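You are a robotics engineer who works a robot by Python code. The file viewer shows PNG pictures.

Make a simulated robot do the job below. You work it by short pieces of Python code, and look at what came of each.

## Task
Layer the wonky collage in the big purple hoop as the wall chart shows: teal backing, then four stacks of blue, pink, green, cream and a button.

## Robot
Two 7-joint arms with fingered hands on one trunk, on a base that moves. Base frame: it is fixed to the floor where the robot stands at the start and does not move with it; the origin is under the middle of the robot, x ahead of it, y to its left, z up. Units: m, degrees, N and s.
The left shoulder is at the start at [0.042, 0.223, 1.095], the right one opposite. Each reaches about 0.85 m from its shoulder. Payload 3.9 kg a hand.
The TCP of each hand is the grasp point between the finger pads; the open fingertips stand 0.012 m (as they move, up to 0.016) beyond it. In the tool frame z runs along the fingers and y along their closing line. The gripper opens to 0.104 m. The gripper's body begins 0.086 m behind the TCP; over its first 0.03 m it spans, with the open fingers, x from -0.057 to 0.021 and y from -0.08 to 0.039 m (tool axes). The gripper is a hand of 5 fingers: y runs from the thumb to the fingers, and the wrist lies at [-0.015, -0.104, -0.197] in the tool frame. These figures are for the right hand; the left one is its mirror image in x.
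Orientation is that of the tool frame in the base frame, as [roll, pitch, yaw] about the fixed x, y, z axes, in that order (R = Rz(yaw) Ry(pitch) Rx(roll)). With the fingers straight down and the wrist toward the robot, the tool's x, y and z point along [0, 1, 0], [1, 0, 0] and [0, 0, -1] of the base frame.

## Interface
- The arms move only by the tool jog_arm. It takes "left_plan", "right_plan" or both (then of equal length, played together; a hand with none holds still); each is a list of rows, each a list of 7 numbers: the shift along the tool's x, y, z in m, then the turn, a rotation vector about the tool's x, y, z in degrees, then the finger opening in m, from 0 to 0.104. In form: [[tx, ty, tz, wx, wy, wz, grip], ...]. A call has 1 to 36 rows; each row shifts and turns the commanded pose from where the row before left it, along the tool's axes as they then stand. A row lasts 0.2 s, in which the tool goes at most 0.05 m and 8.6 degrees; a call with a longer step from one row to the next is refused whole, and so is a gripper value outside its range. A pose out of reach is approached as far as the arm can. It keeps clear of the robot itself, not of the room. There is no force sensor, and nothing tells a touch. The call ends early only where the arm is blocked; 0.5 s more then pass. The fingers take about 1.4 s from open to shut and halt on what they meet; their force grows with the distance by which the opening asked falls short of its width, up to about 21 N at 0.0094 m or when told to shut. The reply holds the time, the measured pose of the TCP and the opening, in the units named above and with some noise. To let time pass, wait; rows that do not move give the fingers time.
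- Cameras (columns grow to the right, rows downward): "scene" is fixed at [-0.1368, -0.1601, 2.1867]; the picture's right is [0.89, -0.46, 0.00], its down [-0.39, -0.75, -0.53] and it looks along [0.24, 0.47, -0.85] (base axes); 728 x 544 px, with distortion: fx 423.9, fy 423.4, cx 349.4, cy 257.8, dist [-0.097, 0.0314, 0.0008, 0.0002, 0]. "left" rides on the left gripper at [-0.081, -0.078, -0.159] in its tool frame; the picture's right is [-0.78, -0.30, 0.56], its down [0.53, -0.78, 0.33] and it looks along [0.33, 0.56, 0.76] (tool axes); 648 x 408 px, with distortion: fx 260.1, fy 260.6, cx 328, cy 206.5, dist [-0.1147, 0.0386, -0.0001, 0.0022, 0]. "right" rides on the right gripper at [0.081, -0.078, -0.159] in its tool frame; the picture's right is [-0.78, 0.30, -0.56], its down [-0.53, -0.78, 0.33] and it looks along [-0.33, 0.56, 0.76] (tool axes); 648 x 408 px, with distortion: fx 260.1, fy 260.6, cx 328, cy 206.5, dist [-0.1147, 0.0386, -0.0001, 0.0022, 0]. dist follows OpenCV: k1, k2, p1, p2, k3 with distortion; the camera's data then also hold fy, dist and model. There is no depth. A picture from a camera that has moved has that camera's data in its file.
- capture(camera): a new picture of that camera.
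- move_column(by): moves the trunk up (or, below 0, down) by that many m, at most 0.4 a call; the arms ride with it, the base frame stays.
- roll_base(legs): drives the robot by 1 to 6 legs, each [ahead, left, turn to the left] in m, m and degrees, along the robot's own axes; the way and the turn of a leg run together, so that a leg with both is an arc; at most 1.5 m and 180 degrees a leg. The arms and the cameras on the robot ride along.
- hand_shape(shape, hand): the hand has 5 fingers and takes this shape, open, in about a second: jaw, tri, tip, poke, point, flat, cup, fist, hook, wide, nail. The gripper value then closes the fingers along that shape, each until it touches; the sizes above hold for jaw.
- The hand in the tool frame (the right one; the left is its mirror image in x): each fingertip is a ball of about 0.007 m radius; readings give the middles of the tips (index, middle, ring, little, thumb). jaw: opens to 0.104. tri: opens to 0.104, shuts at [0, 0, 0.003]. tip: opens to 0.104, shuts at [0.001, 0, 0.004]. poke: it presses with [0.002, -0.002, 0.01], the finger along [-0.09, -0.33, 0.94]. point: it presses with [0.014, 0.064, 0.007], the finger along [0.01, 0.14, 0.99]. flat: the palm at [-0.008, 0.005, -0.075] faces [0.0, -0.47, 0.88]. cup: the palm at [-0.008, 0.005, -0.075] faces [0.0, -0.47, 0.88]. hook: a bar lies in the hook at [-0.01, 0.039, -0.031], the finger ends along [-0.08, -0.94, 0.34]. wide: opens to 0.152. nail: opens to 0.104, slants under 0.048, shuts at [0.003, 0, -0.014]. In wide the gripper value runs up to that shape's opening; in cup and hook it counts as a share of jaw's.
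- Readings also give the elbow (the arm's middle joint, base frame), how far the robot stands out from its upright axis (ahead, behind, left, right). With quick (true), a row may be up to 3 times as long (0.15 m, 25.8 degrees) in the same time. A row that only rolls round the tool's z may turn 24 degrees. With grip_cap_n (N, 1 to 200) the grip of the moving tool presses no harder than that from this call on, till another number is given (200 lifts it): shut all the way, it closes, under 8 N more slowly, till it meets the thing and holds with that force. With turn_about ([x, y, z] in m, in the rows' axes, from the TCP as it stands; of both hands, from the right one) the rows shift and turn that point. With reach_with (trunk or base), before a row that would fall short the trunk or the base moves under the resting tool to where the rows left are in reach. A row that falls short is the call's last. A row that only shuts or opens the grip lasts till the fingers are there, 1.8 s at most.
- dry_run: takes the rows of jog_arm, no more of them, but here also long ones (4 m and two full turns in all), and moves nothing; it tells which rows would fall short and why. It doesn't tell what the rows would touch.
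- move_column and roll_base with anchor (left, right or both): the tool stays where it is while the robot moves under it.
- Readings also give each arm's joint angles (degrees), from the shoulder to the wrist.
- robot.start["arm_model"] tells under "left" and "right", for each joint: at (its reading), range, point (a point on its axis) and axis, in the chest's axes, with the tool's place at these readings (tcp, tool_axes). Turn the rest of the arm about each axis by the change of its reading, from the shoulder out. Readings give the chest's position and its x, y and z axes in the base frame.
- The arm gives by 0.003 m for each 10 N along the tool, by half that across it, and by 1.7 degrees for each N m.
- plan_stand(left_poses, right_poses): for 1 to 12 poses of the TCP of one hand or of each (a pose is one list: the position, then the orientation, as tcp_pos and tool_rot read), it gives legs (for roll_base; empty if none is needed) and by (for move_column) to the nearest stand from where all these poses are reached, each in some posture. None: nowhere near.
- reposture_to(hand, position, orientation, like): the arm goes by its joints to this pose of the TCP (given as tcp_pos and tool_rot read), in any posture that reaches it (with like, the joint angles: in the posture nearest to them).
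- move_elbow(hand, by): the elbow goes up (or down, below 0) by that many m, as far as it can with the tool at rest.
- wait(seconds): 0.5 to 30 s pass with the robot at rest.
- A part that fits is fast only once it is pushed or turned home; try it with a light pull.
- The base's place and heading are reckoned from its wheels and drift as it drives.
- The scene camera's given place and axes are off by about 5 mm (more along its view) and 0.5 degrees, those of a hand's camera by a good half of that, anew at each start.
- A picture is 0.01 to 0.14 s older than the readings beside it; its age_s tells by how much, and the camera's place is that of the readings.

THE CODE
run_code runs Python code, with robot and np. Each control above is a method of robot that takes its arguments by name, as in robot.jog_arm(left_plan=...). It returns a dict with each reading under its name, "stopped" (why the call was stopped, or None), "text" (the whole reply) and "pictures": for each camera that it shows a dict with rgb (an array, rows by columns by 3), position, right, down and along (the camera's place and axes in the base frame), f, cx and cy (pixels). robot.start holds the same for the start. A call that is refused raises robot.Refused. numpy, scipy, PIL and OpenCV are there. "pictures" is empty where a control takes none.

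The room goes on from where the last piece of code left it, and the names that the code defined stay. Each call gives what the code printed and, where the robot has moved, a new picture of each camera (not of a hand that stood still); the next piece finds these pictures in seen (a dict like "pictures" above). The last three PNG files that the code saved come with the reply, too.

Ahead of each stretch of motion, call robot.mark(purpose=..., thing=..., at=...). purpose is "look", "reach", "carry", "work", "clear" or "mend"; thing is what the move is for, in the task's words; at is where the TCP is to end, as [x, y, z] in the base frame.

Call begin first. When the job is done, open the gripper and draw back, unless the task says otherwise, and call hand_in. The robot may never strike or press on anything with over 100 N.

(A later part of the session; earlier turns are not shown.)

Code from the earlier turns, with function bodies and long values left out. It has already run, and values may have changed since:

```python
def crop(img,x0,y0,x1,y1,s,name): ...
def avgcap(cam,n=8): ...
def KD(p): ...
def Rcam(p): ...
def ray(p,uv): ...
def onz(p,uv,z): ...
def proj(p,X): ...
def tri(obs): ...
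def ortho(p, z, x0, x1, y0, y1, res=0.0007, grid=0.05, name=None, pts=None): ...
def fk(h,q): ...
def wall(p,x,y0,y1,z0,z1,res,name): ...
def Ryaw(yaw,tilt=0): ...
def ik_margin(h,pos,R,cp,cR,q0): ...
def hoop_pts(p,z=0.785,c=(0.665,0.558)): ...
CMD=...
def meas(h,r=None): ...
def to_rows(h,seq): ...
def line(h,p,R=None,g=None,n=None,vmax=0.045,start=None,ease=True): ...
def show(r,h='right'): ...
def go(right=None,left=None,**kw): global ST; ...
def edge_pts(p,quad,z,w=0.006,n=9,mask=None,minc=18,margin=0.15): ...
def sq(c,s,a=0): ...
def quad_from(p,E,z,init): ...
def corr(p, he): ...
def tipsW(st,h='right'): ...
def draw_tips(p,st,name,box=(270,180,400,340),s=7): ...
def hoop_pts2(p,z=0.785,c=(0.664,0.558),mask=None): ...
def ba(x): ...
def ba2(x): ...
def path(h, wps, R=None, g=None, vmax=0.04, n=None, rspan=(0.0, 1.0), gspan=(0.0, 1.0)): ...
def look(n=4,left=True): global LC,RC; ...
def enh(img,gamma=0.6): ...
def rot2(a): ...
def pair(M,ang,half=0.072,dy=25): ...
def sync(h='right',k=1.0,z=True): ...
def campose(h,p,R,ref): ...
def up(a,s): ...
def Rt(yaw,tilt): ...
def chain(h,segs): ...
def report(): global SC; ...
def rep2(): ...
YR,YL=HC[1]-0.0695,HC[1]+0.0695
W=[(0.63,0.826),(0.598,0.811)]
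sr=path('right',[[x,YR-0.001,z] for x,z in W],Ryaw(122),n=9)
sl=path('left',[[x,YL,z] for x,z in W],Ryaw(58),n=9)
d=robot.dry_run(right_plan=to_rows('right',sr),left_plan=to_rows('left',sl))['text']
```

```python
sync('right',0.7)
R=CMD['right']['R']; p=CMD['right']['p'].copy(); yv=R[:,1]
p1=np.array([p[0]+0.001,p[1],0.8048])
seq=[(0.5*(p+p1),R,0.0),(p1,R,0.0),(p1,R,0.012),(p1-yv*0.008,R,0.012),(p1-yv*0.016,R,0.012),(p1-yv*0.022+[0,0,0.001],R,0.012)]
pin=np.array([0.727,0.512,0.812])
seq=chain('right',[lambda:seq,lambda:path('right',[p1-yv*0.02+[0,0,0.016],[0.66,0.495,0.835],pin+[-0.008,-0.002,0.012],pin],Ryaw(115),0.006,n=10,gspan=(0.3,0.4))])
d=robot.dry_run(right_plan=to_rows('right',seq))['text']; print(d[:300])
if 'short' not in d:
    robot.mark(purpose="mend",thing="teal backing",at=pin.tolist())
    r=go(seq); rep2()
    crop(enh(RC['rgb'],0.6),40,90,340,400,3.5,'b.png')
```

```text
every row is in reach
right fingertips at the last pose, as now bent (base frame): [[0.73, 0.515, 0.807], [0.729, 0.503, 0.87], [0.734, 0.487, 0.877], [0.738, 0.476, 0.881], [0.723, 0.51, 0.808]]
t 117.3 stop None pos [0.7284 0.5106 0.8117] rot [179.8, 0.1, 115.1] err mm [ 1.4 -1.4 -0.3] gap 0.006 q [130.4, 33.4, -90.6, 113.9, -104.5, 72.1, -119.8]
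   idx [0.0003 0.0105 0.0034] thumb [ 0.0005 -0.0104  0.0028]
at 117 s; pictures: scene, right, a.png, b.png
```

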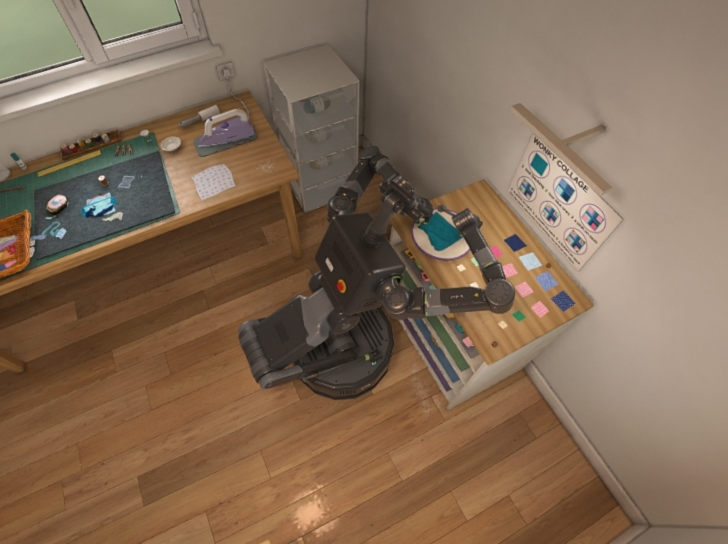

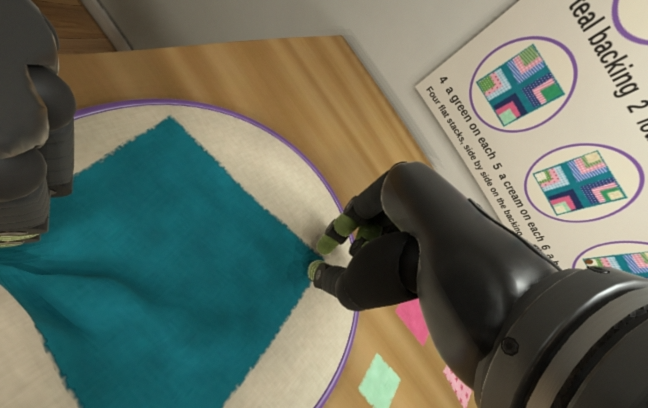

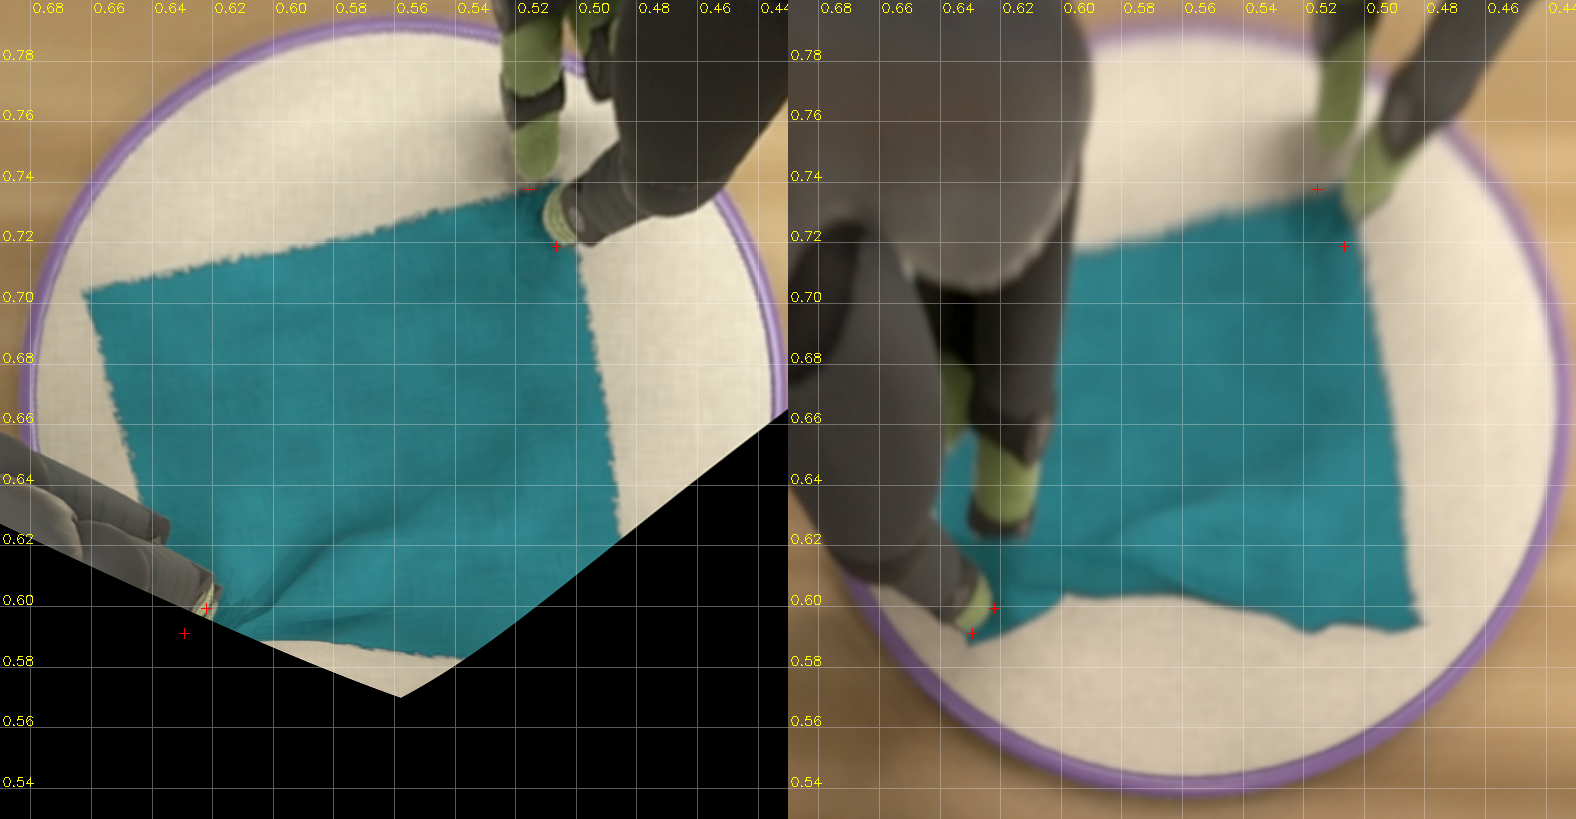

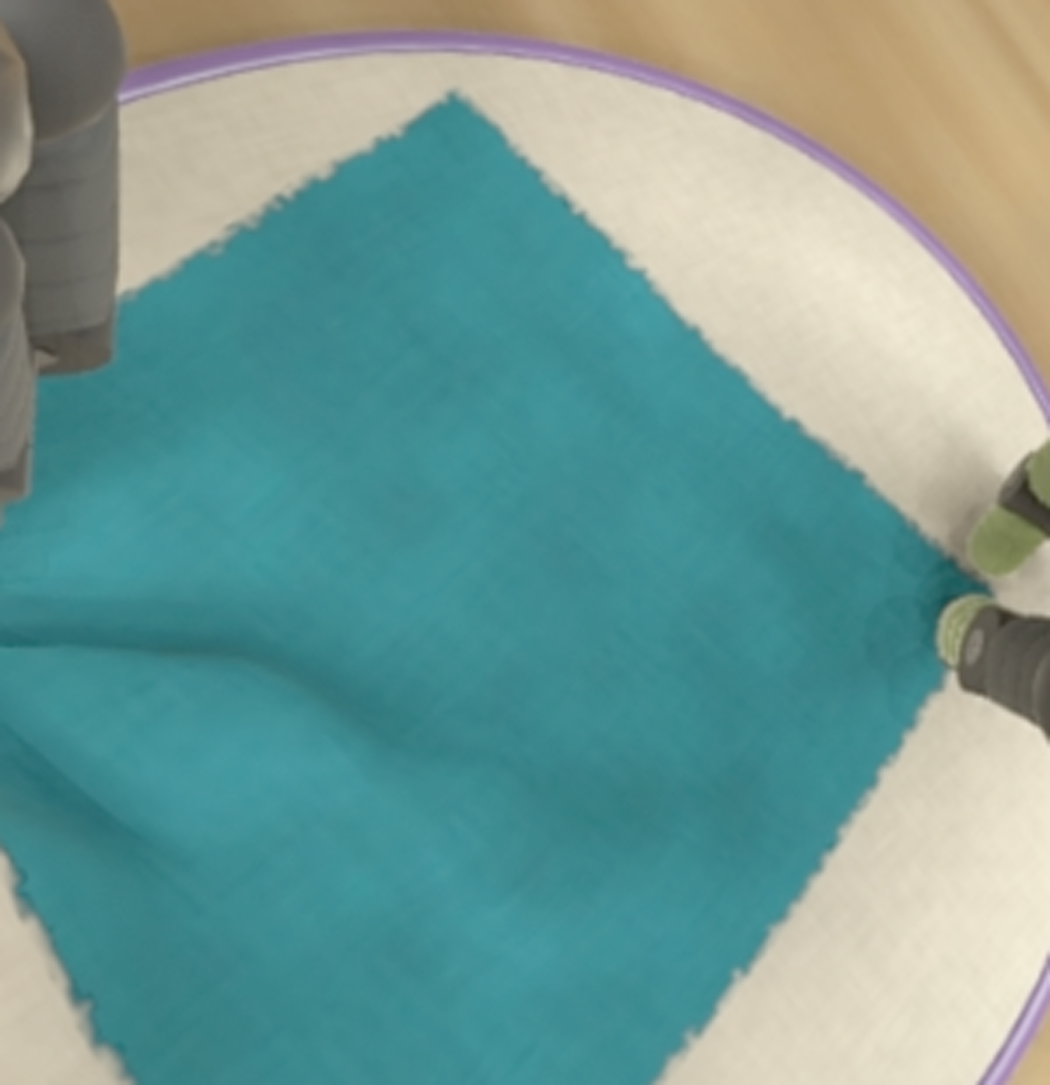

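```python
sync('right',0.7); sync('left',0.7)
p0=np.array([0.724,0.5155,0.8002]); p1=np.array([0.7335,0.491,0.8002])
sr=chain('right',[lambda:line('right',p0,n=3),lambda:line('right',p1,Ryaw(103),n=8)])
pl=CMD['left']['p'].copy(); Rl=CMD['left']['R']
sl=[(pl,Rl,0.0)]*3+line('left',[0.593,0.631,0.809],Ryaw(50),n=8)
d=robot.dry_run(right_plan=to_rows('right',sr),left_plan=to_rows('left',sl))['text']; print(d[:300])
if 'short' not in d:
    robot.mark(purpose="mend",thing="teal backing",at=p1.tolist())
    r=go(sr,sl); rep2()
    crop(enh(LC['rgb'],0.6),260,70,480,310,4.5,'b.png')
```

```text
every row is in reach
left fingertips at the last pose, as now bent (base frame): [[0.596, 0.626, 0.803], [0.598, 0.64, 0.867], [0.606, 0.654, 0.873], [0.612, 0.664, 0.878], [0.588, 0.635, 0.805]]
right fingertips at the last pose, as now bent (base frame): [[0.743, 0.495, 0.796], [0.731, 0.482, 0.8
t 120.0 stop None pos [0.7323 0.4917 0.8022] rot [-180.0, -0.3, 103.3] err mm [-1.2  0.7  2. ] gap 0.0056 q [132.0, 33.7, -93.3, 115.4, -107.4, 76.7, -107.6]
   idx [0.0003 0.0105 0.0034] thumb [ 0.0005 -0.0104  0.0028]
t 120.0 stop None pos [0.5939 0.6319 0.8087] rot [-179.9, 0.3, 49.8] err mm [ 0.9  0.9 -0.3] gap 0.0 q [105.4, 44.7, -54.7, 140.2, 80.1, -90.9, 51.5]
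   idx [-0.0031  0.0058  0.0049] thumb [-0.0011 -0.005   0.0031]
at 120 s; pictures: scene, right, left, a.png, b.png
```

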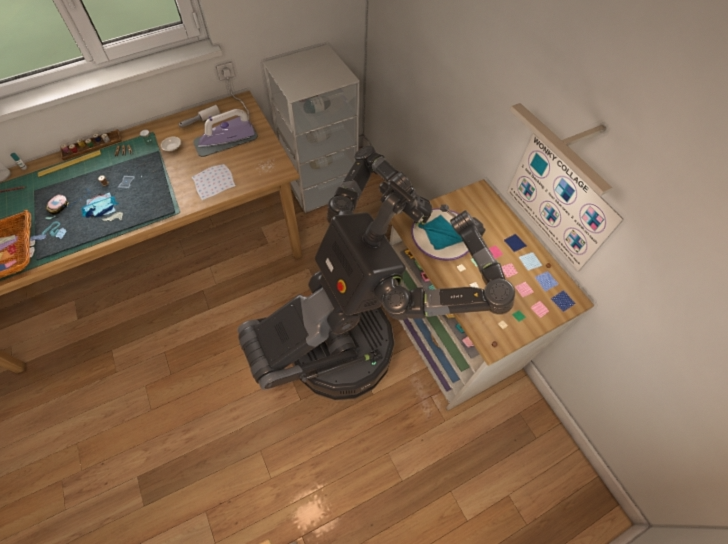

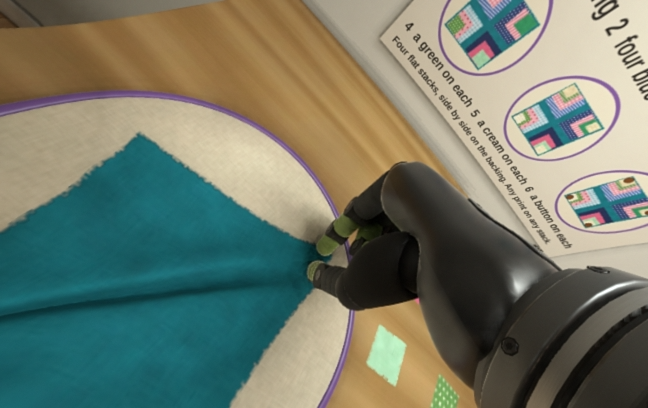

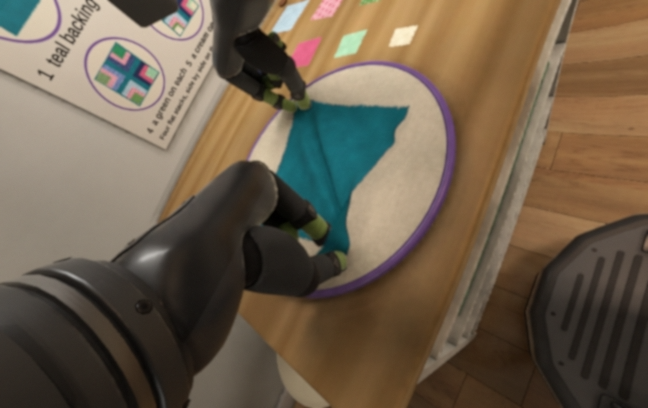

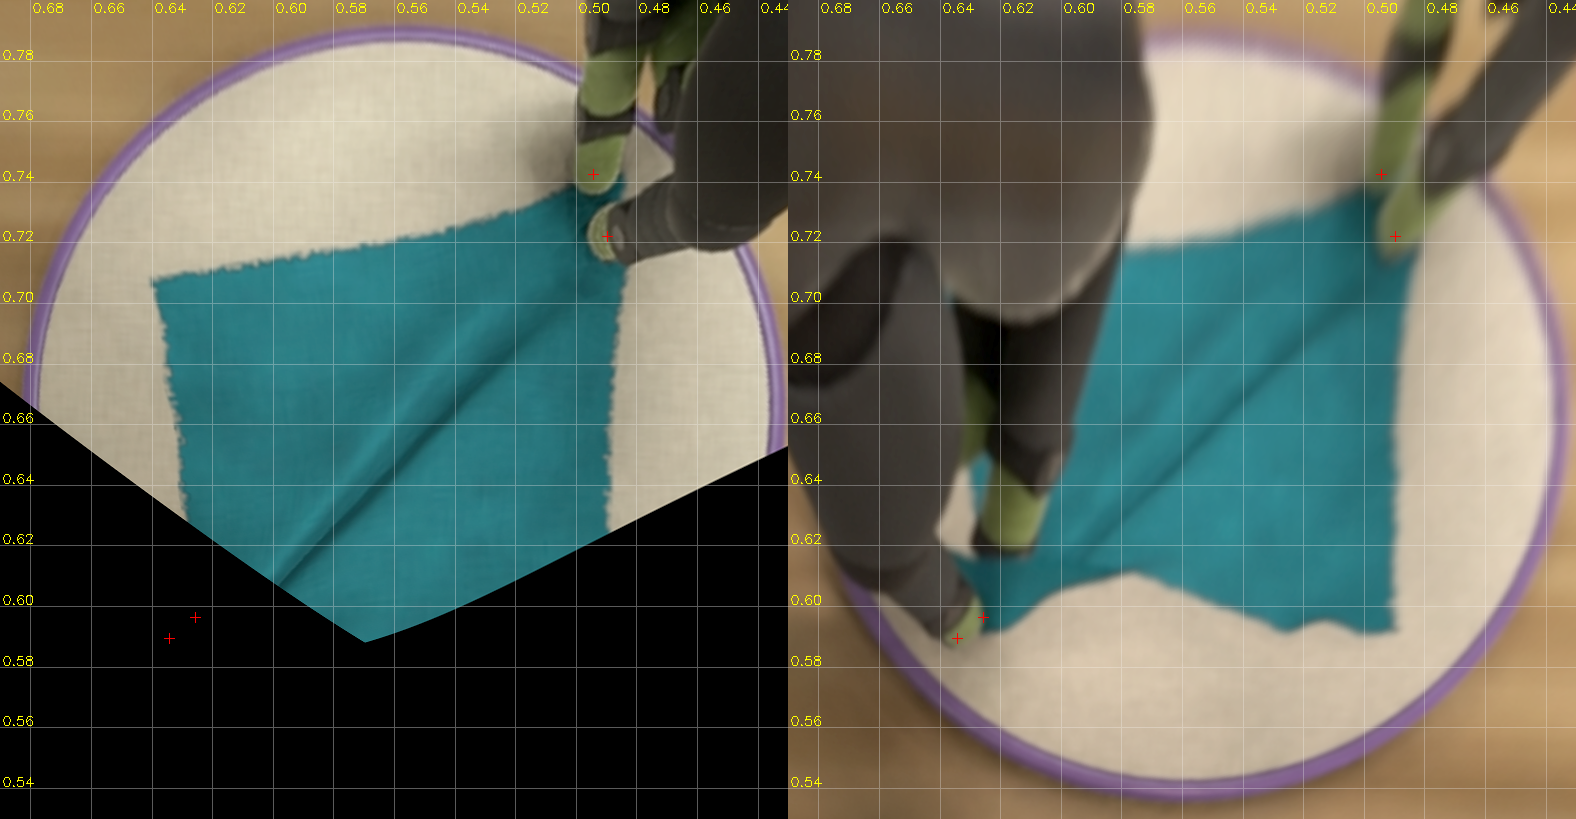

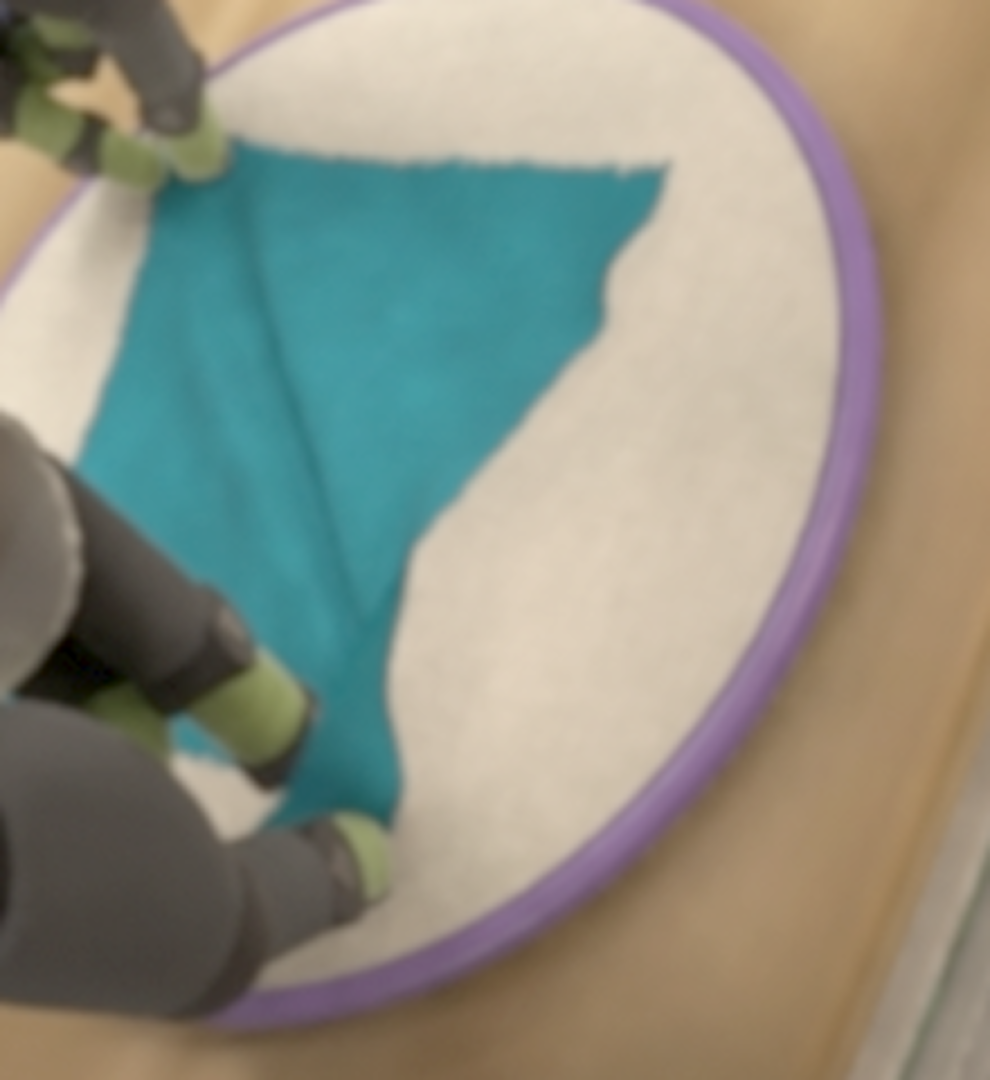

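```python
R=CMD['left']['R']; p=CMD['left']['p'].copy()
p1=np.array([0.602,0.626,0.805]); dv=np.array([-1,0.25,0])/1.03
seq=[(0.5*(p+p1),R,0.0),(p1,R,0.0),(p1,R,0.012),(p1+dv*0.008,R,0.012),(p1+dv*0.016,R,0.012),(p1+dv*0.022+[0,0,0.001],R,0.012)]
pin=np.array([0.695,0.629,0.812])
seq=chain('left',[lambda:seq,lambda:path('left',[p1+dv*0.02+[0,0,0.02],[0.63,0.632,0.84],pin+[-0.008,0,0.012],pin],Ryaw(55),0.006,n=10,gspan=(0.3,0.4))])
d=robot.dry_run(left_plan=to_rows('left',seq))['text']; print(d[:300])
if 'short' not in d:
    robot.mark(purpose="mend",thing="teal backing",at=pin.tolist())
    r=go(left=seq); rep2()
```

```text
every row is in reach
left fingertips at the last pose, as now bent (base frame): [[0.699, 0.624, 0.806], [0.699, 0.639, 0.87], [0.707, 0.653, 0.876], [0.712, 0.664, 0.881], [0.69, 0.633, 0.808]]
t 124.2 stop None pos [0.6954 0.629  0.8122] rot [-179.9, 0.4, 54.9] err mm [0.4 0.  0.2] gap 0.0042 q [104.2, 40.2, -57.6, 121.6, 73.2, -88.7, 40.5]
   idx [-0.0008  0.0086  0.0039] thumb [ 0.0004 -0.0091  0.003 ]
at 124 s; pictures: scene, left, a.png
```

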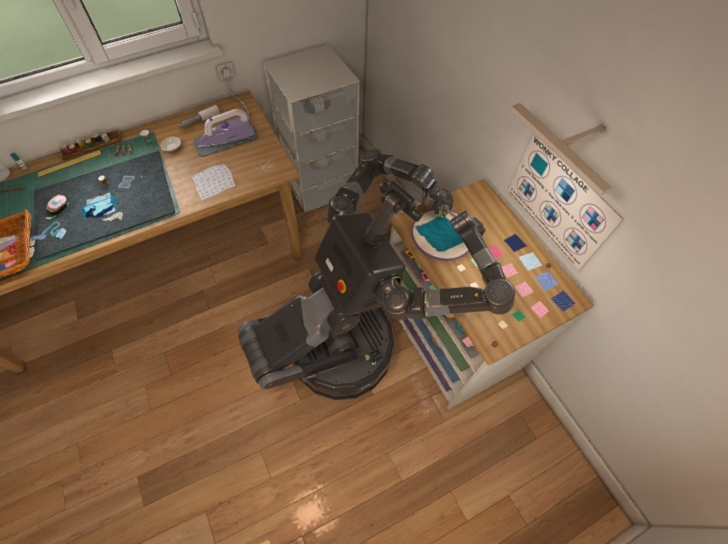

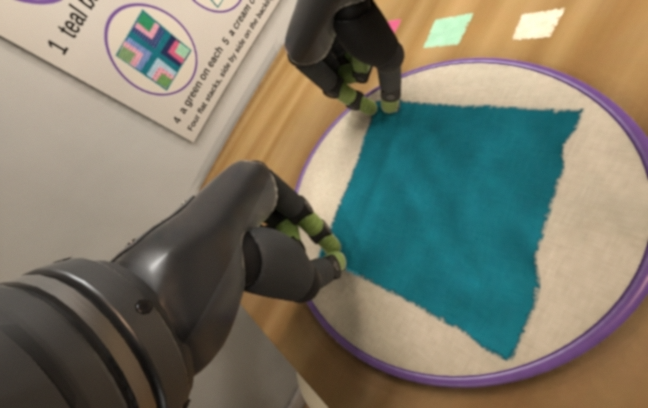

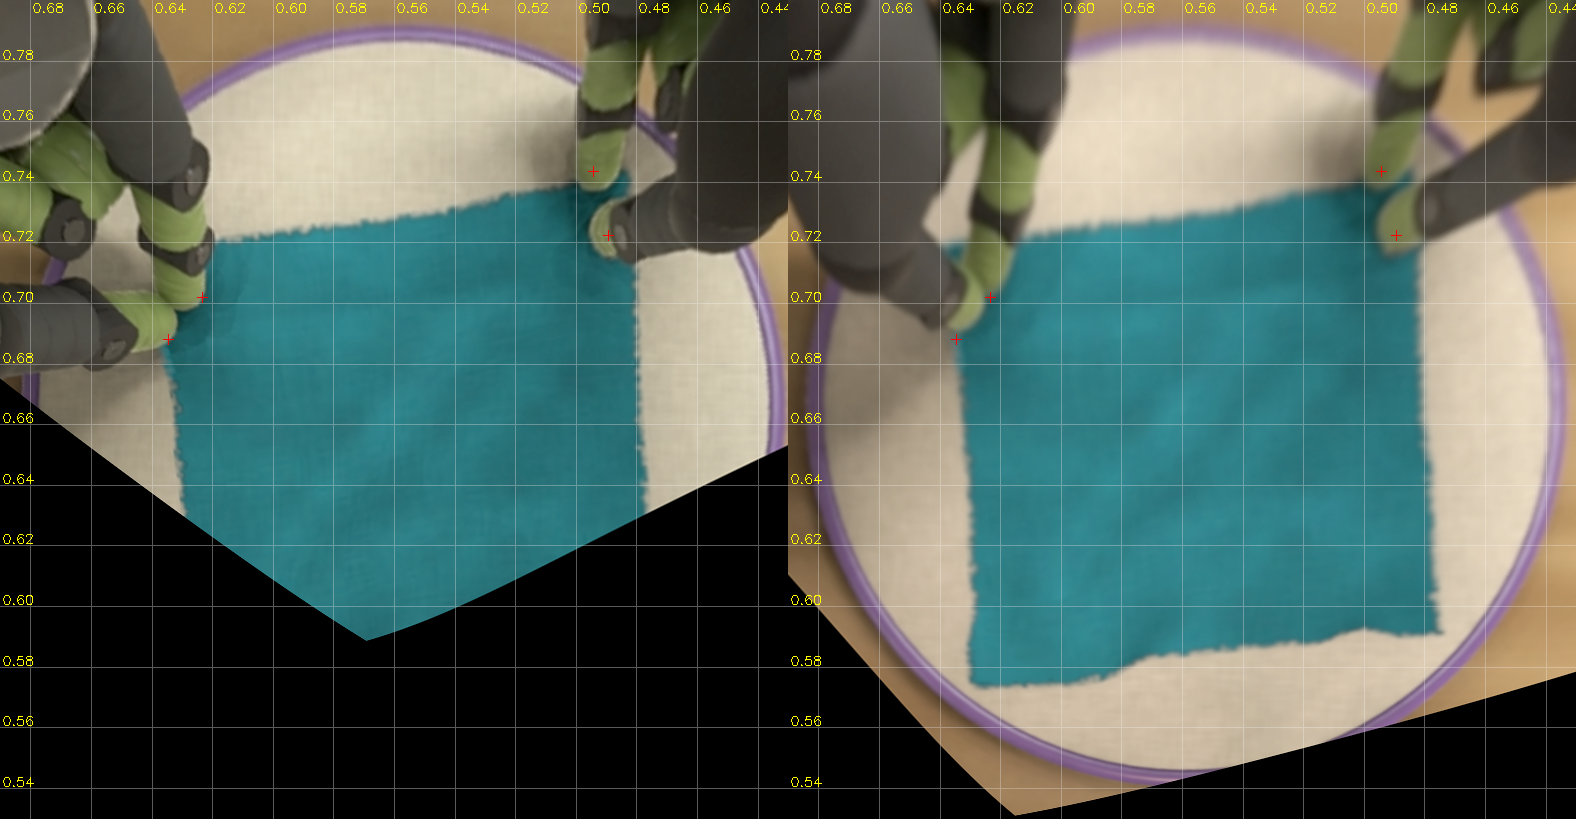

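```python
sync('left',0.7)
p0=np.array([0.704,0.630,0.8005]); p1=np.array([0.7335,0.629,0.8005])
sl=chain('left',[lambda:line('left',p0,n=3),lambda:line('left',p1,Ryaw(50),n=8)])
robot.mark(purpose="mend",thing="teal backing",at=p1.tolist())
r=go(left=sl); rep2()
```

```text
t 127.0 stop None pos [0.7328 0.6295 0.8005] rot [179.8, 0.1, 49.9] err mm [-0.7  0.5  0. ] gap 0.0081 q [103.2, 39.3, -59.2, 113.5, 73.7, -83.4, 29.4]
   idx [-0.0019  0.0062  0.0024] thumb [ 0.0004 -0.0079  0.0015]
at 127 s; pictures: scene, left, a.png
```

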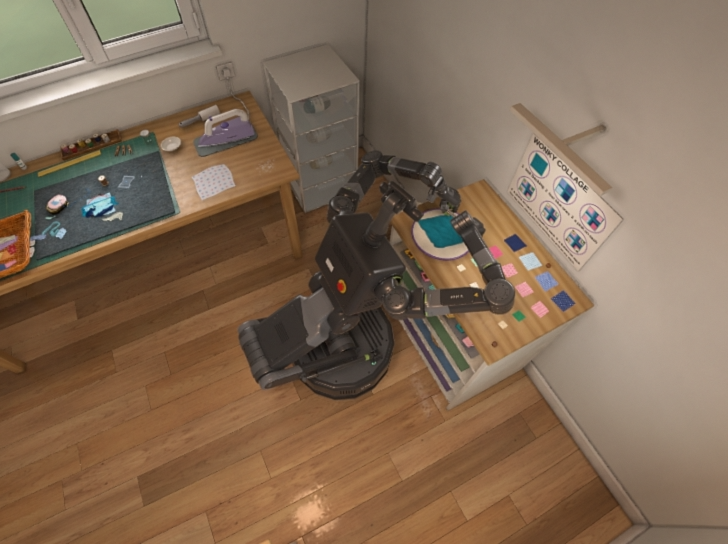

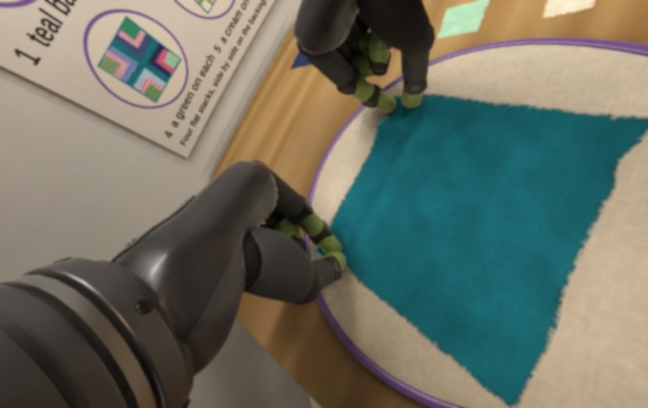

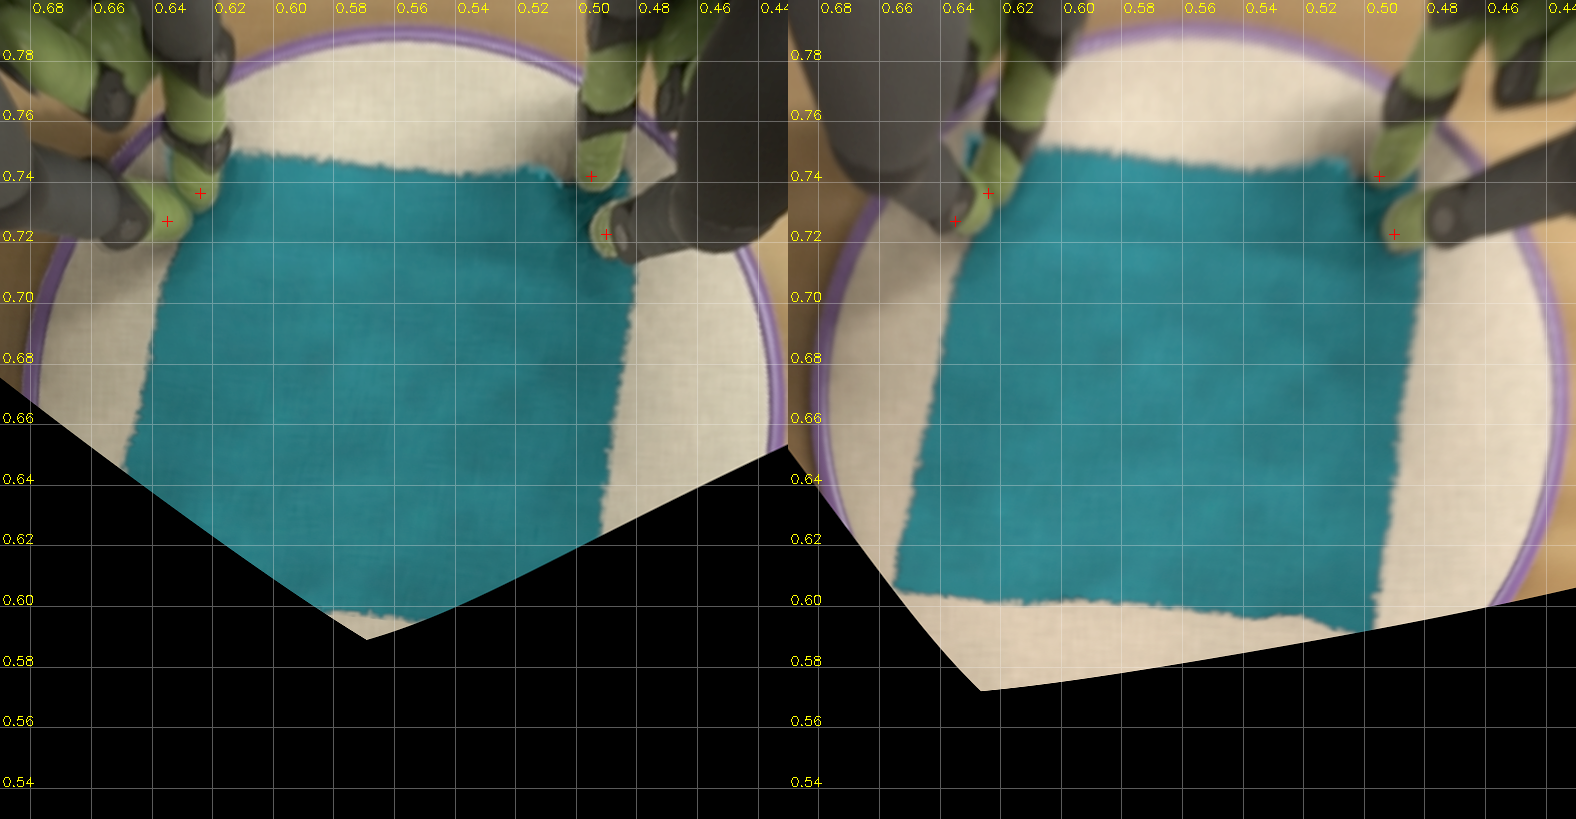

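```python
p=CMD['right']['p'].copy()
pin=np.array([0.607,0.508,0.815])
sr=path('right',[p+[-0.004,0.001,0.015],[0.67,0.499,0.833],pin+[0.008,0,0.01],pin],Ryaw(118),0.008,n=10,gspan=(0.4,0.5))
sr=[(a,b,0.006) for a,b,c in sr]
d=robot.dry_run(right_plan=to_rows('right',sr))['text']; print(d[:300])
if 'short' not in d:
    robot.mark(purpose="mend",thing="teal backing",at=pin.tolist())
    r=go(sr); rep2()
    crop(enh(RC['rgb'],0.6),150,80,420,330,4,'b.png')
```

```text
every row is in reach
right fingertips at the last pose, as now bent (base frame): [[0.615, 0.515, 0.81], [0.607, 0.499, 0.861], [0.612, 0.484, 0.869], [0.616, 0.473, 0.875], [0.597, 0.504, 0.811]]
t 129.6 stop None pos [0.6062 0.5074 0.8141] rot [-180.0, 0.0, 118.2] err mm [-0.8 -0.6 -0.9] gap 0.0068 q [135.7, 36.1, -86.5, 135.8, -100.8, 78.0, -103.8]
   idx [0.0012 0.0092 0.0037] thumb [ 0.0005 -0.0104  0.0028]
at 130 s; pictures: scene, right, left, a.png, b.png
```

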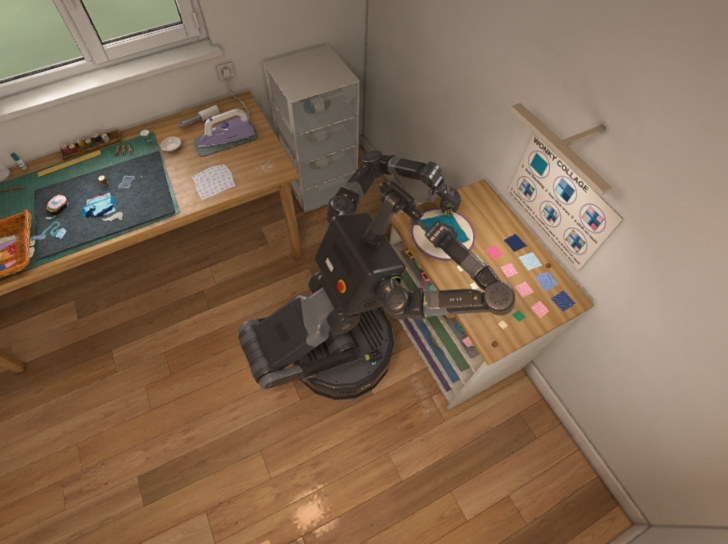

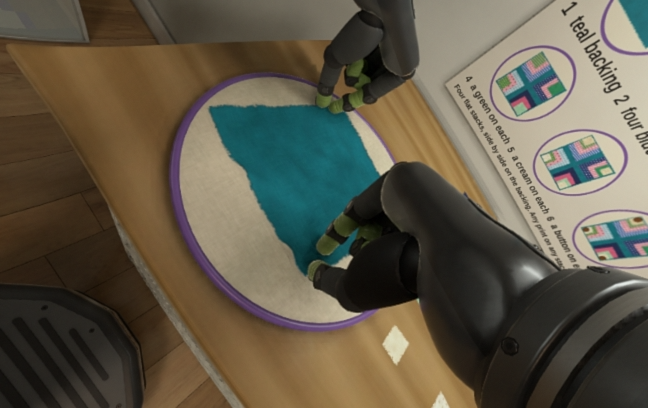

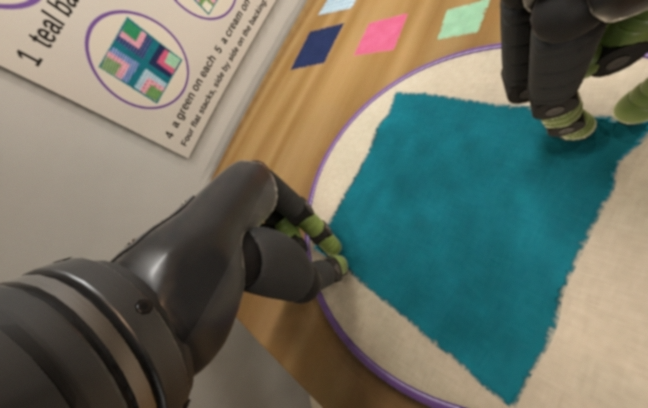

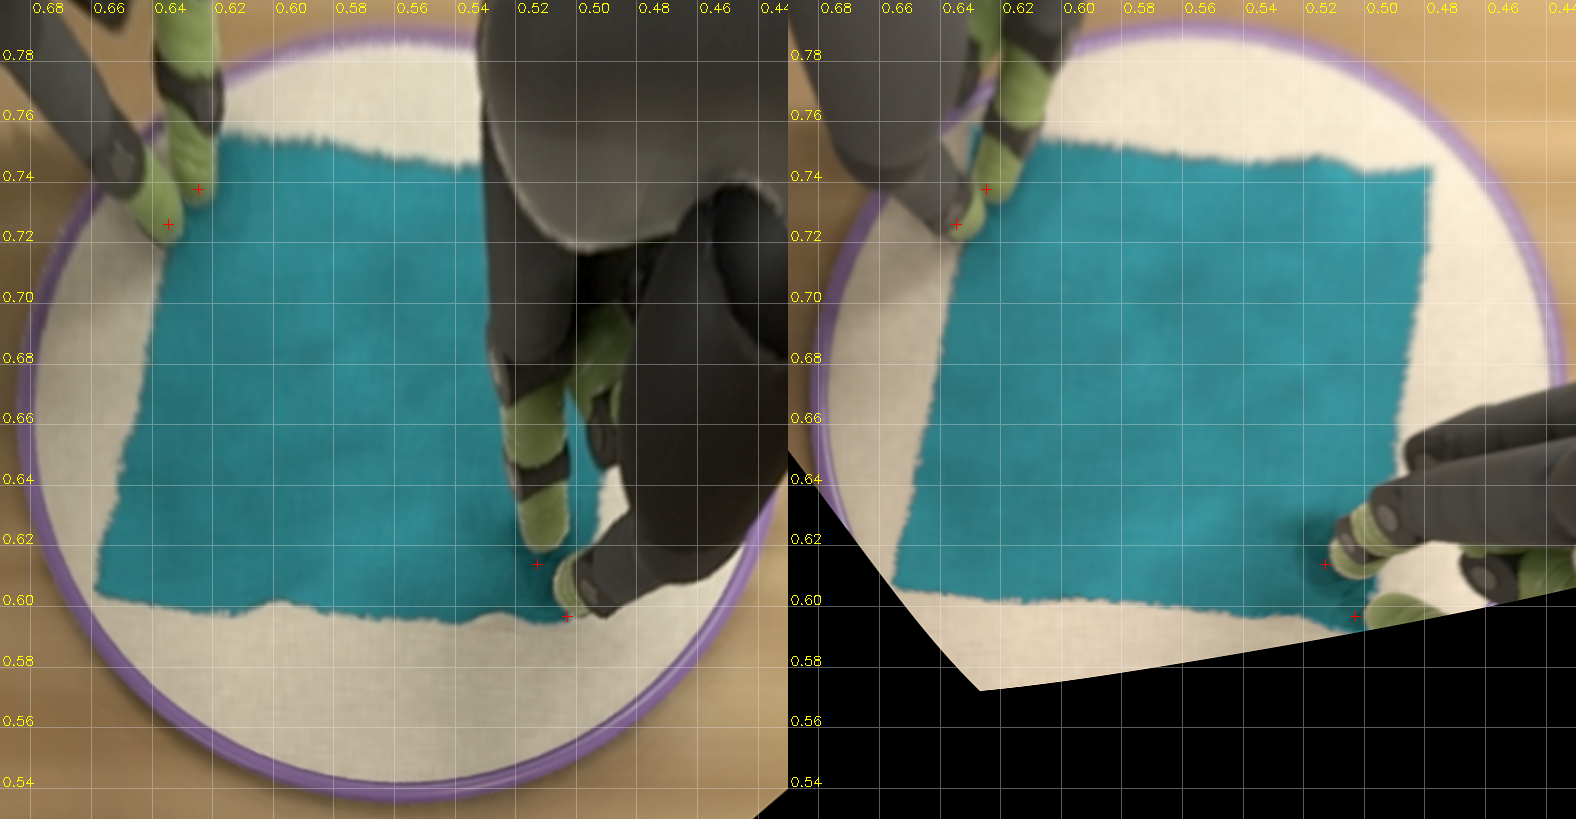

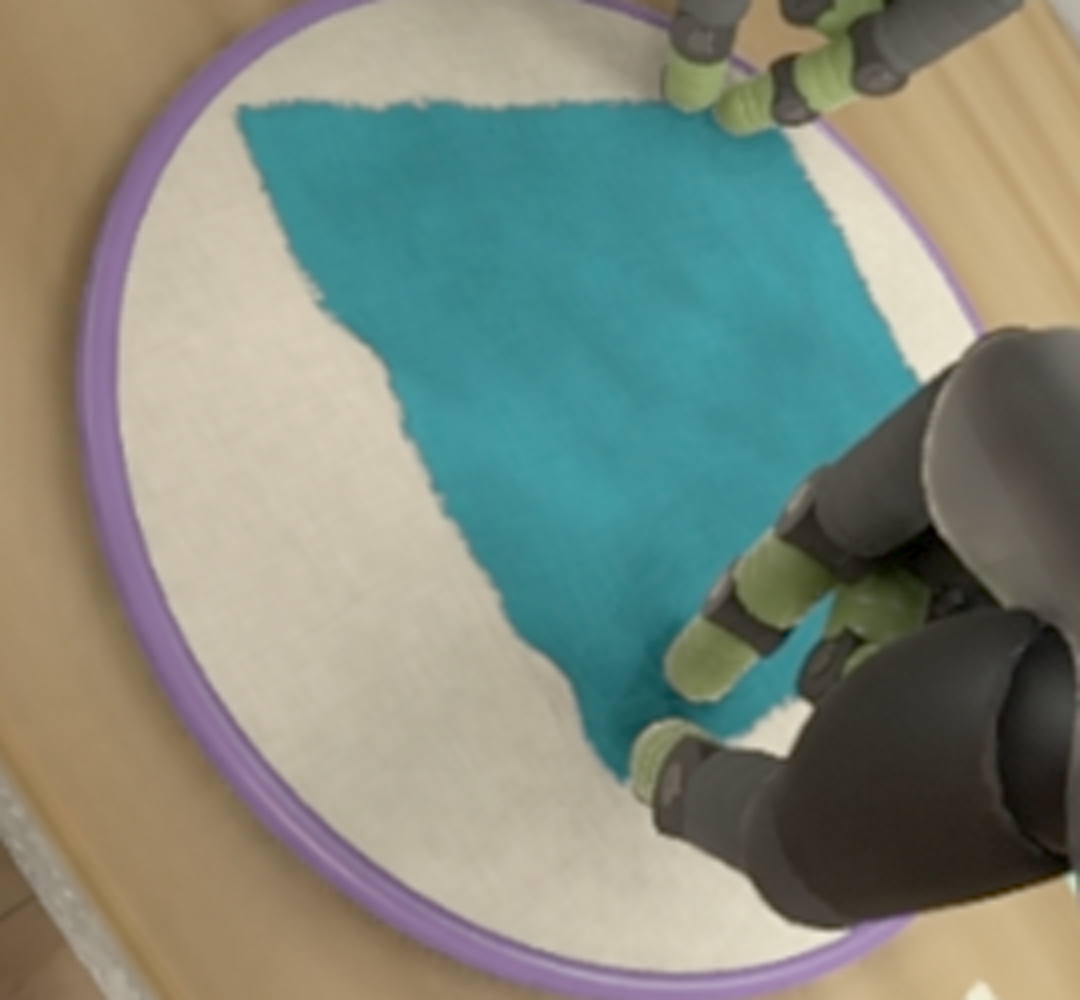

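```python
sync('right',0.7)
p0=np.array([0.610,0.509,0.8002]); p1=p0+[-0.008,-0.020,0]
sr=chain('right',[lambda:line('right',p0,n=3),lambda:line('right',p1,Ryaw(122),n=8)])
pl=CMD['left']['p'].copy(); Rl=CMD['left']['R']
sl=[(pl,Rl,0.006)]*3+line('left',pl+[-0.011,0.008,0],Ryaw(55),n=8)
d=robot.dry_run(right_plan=to_rows('right',sr),left_plan=to_rows('left',sl))['text']; print(d[:300])
if 'short' not in d:
    robot.mark(purpose="mend",thing="teal backing",at=p1.tolist())
    r=go(sr,sl); rep2()
```

```text
every row is in reach
left fingertips at the last pose, as now bent (base frame): [[0.727, 0.634, 0.796], [0.724, 0.647, 0.848], [0.731, 0.662, 0.856], [0.737, 0.672, 0.863], [0.715, 0.643, 0.797]]
right fingertips at the last pose, as now bent (base frame): [[0.61, 0.497, 0.796], [0.603, 0.481, 0.8
t 132.1 stop None pos [0.6029 0.4911 0.8009] rot [179.8, 0.0, 121.6] err mm [0.9 2.1 0.7] gap 0.0061 q [134.4, 41.3, -87.8, 138.5, -101.9, 74.6, -108.9]
   idx [0.0012 0.0092 0.0037] thumb [ 0.0005 -0.0104  0.0028]
t 132.1 stop None pos [0.7229 0.6367 0.8025] rot [179.6, 0.1, 54.5] err mm [ 0.4 -0.3  2. ] gap 0.0032 q [103.1, 41.1, -59.0, 117.4, 71.7, -85.1, 35.7]
   idx [-0.0008  0.0067  0.0039] thumb [-0.0005 -0.0093  0.0026]
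at 132 s; pictures: scene, right, left, a.png
```

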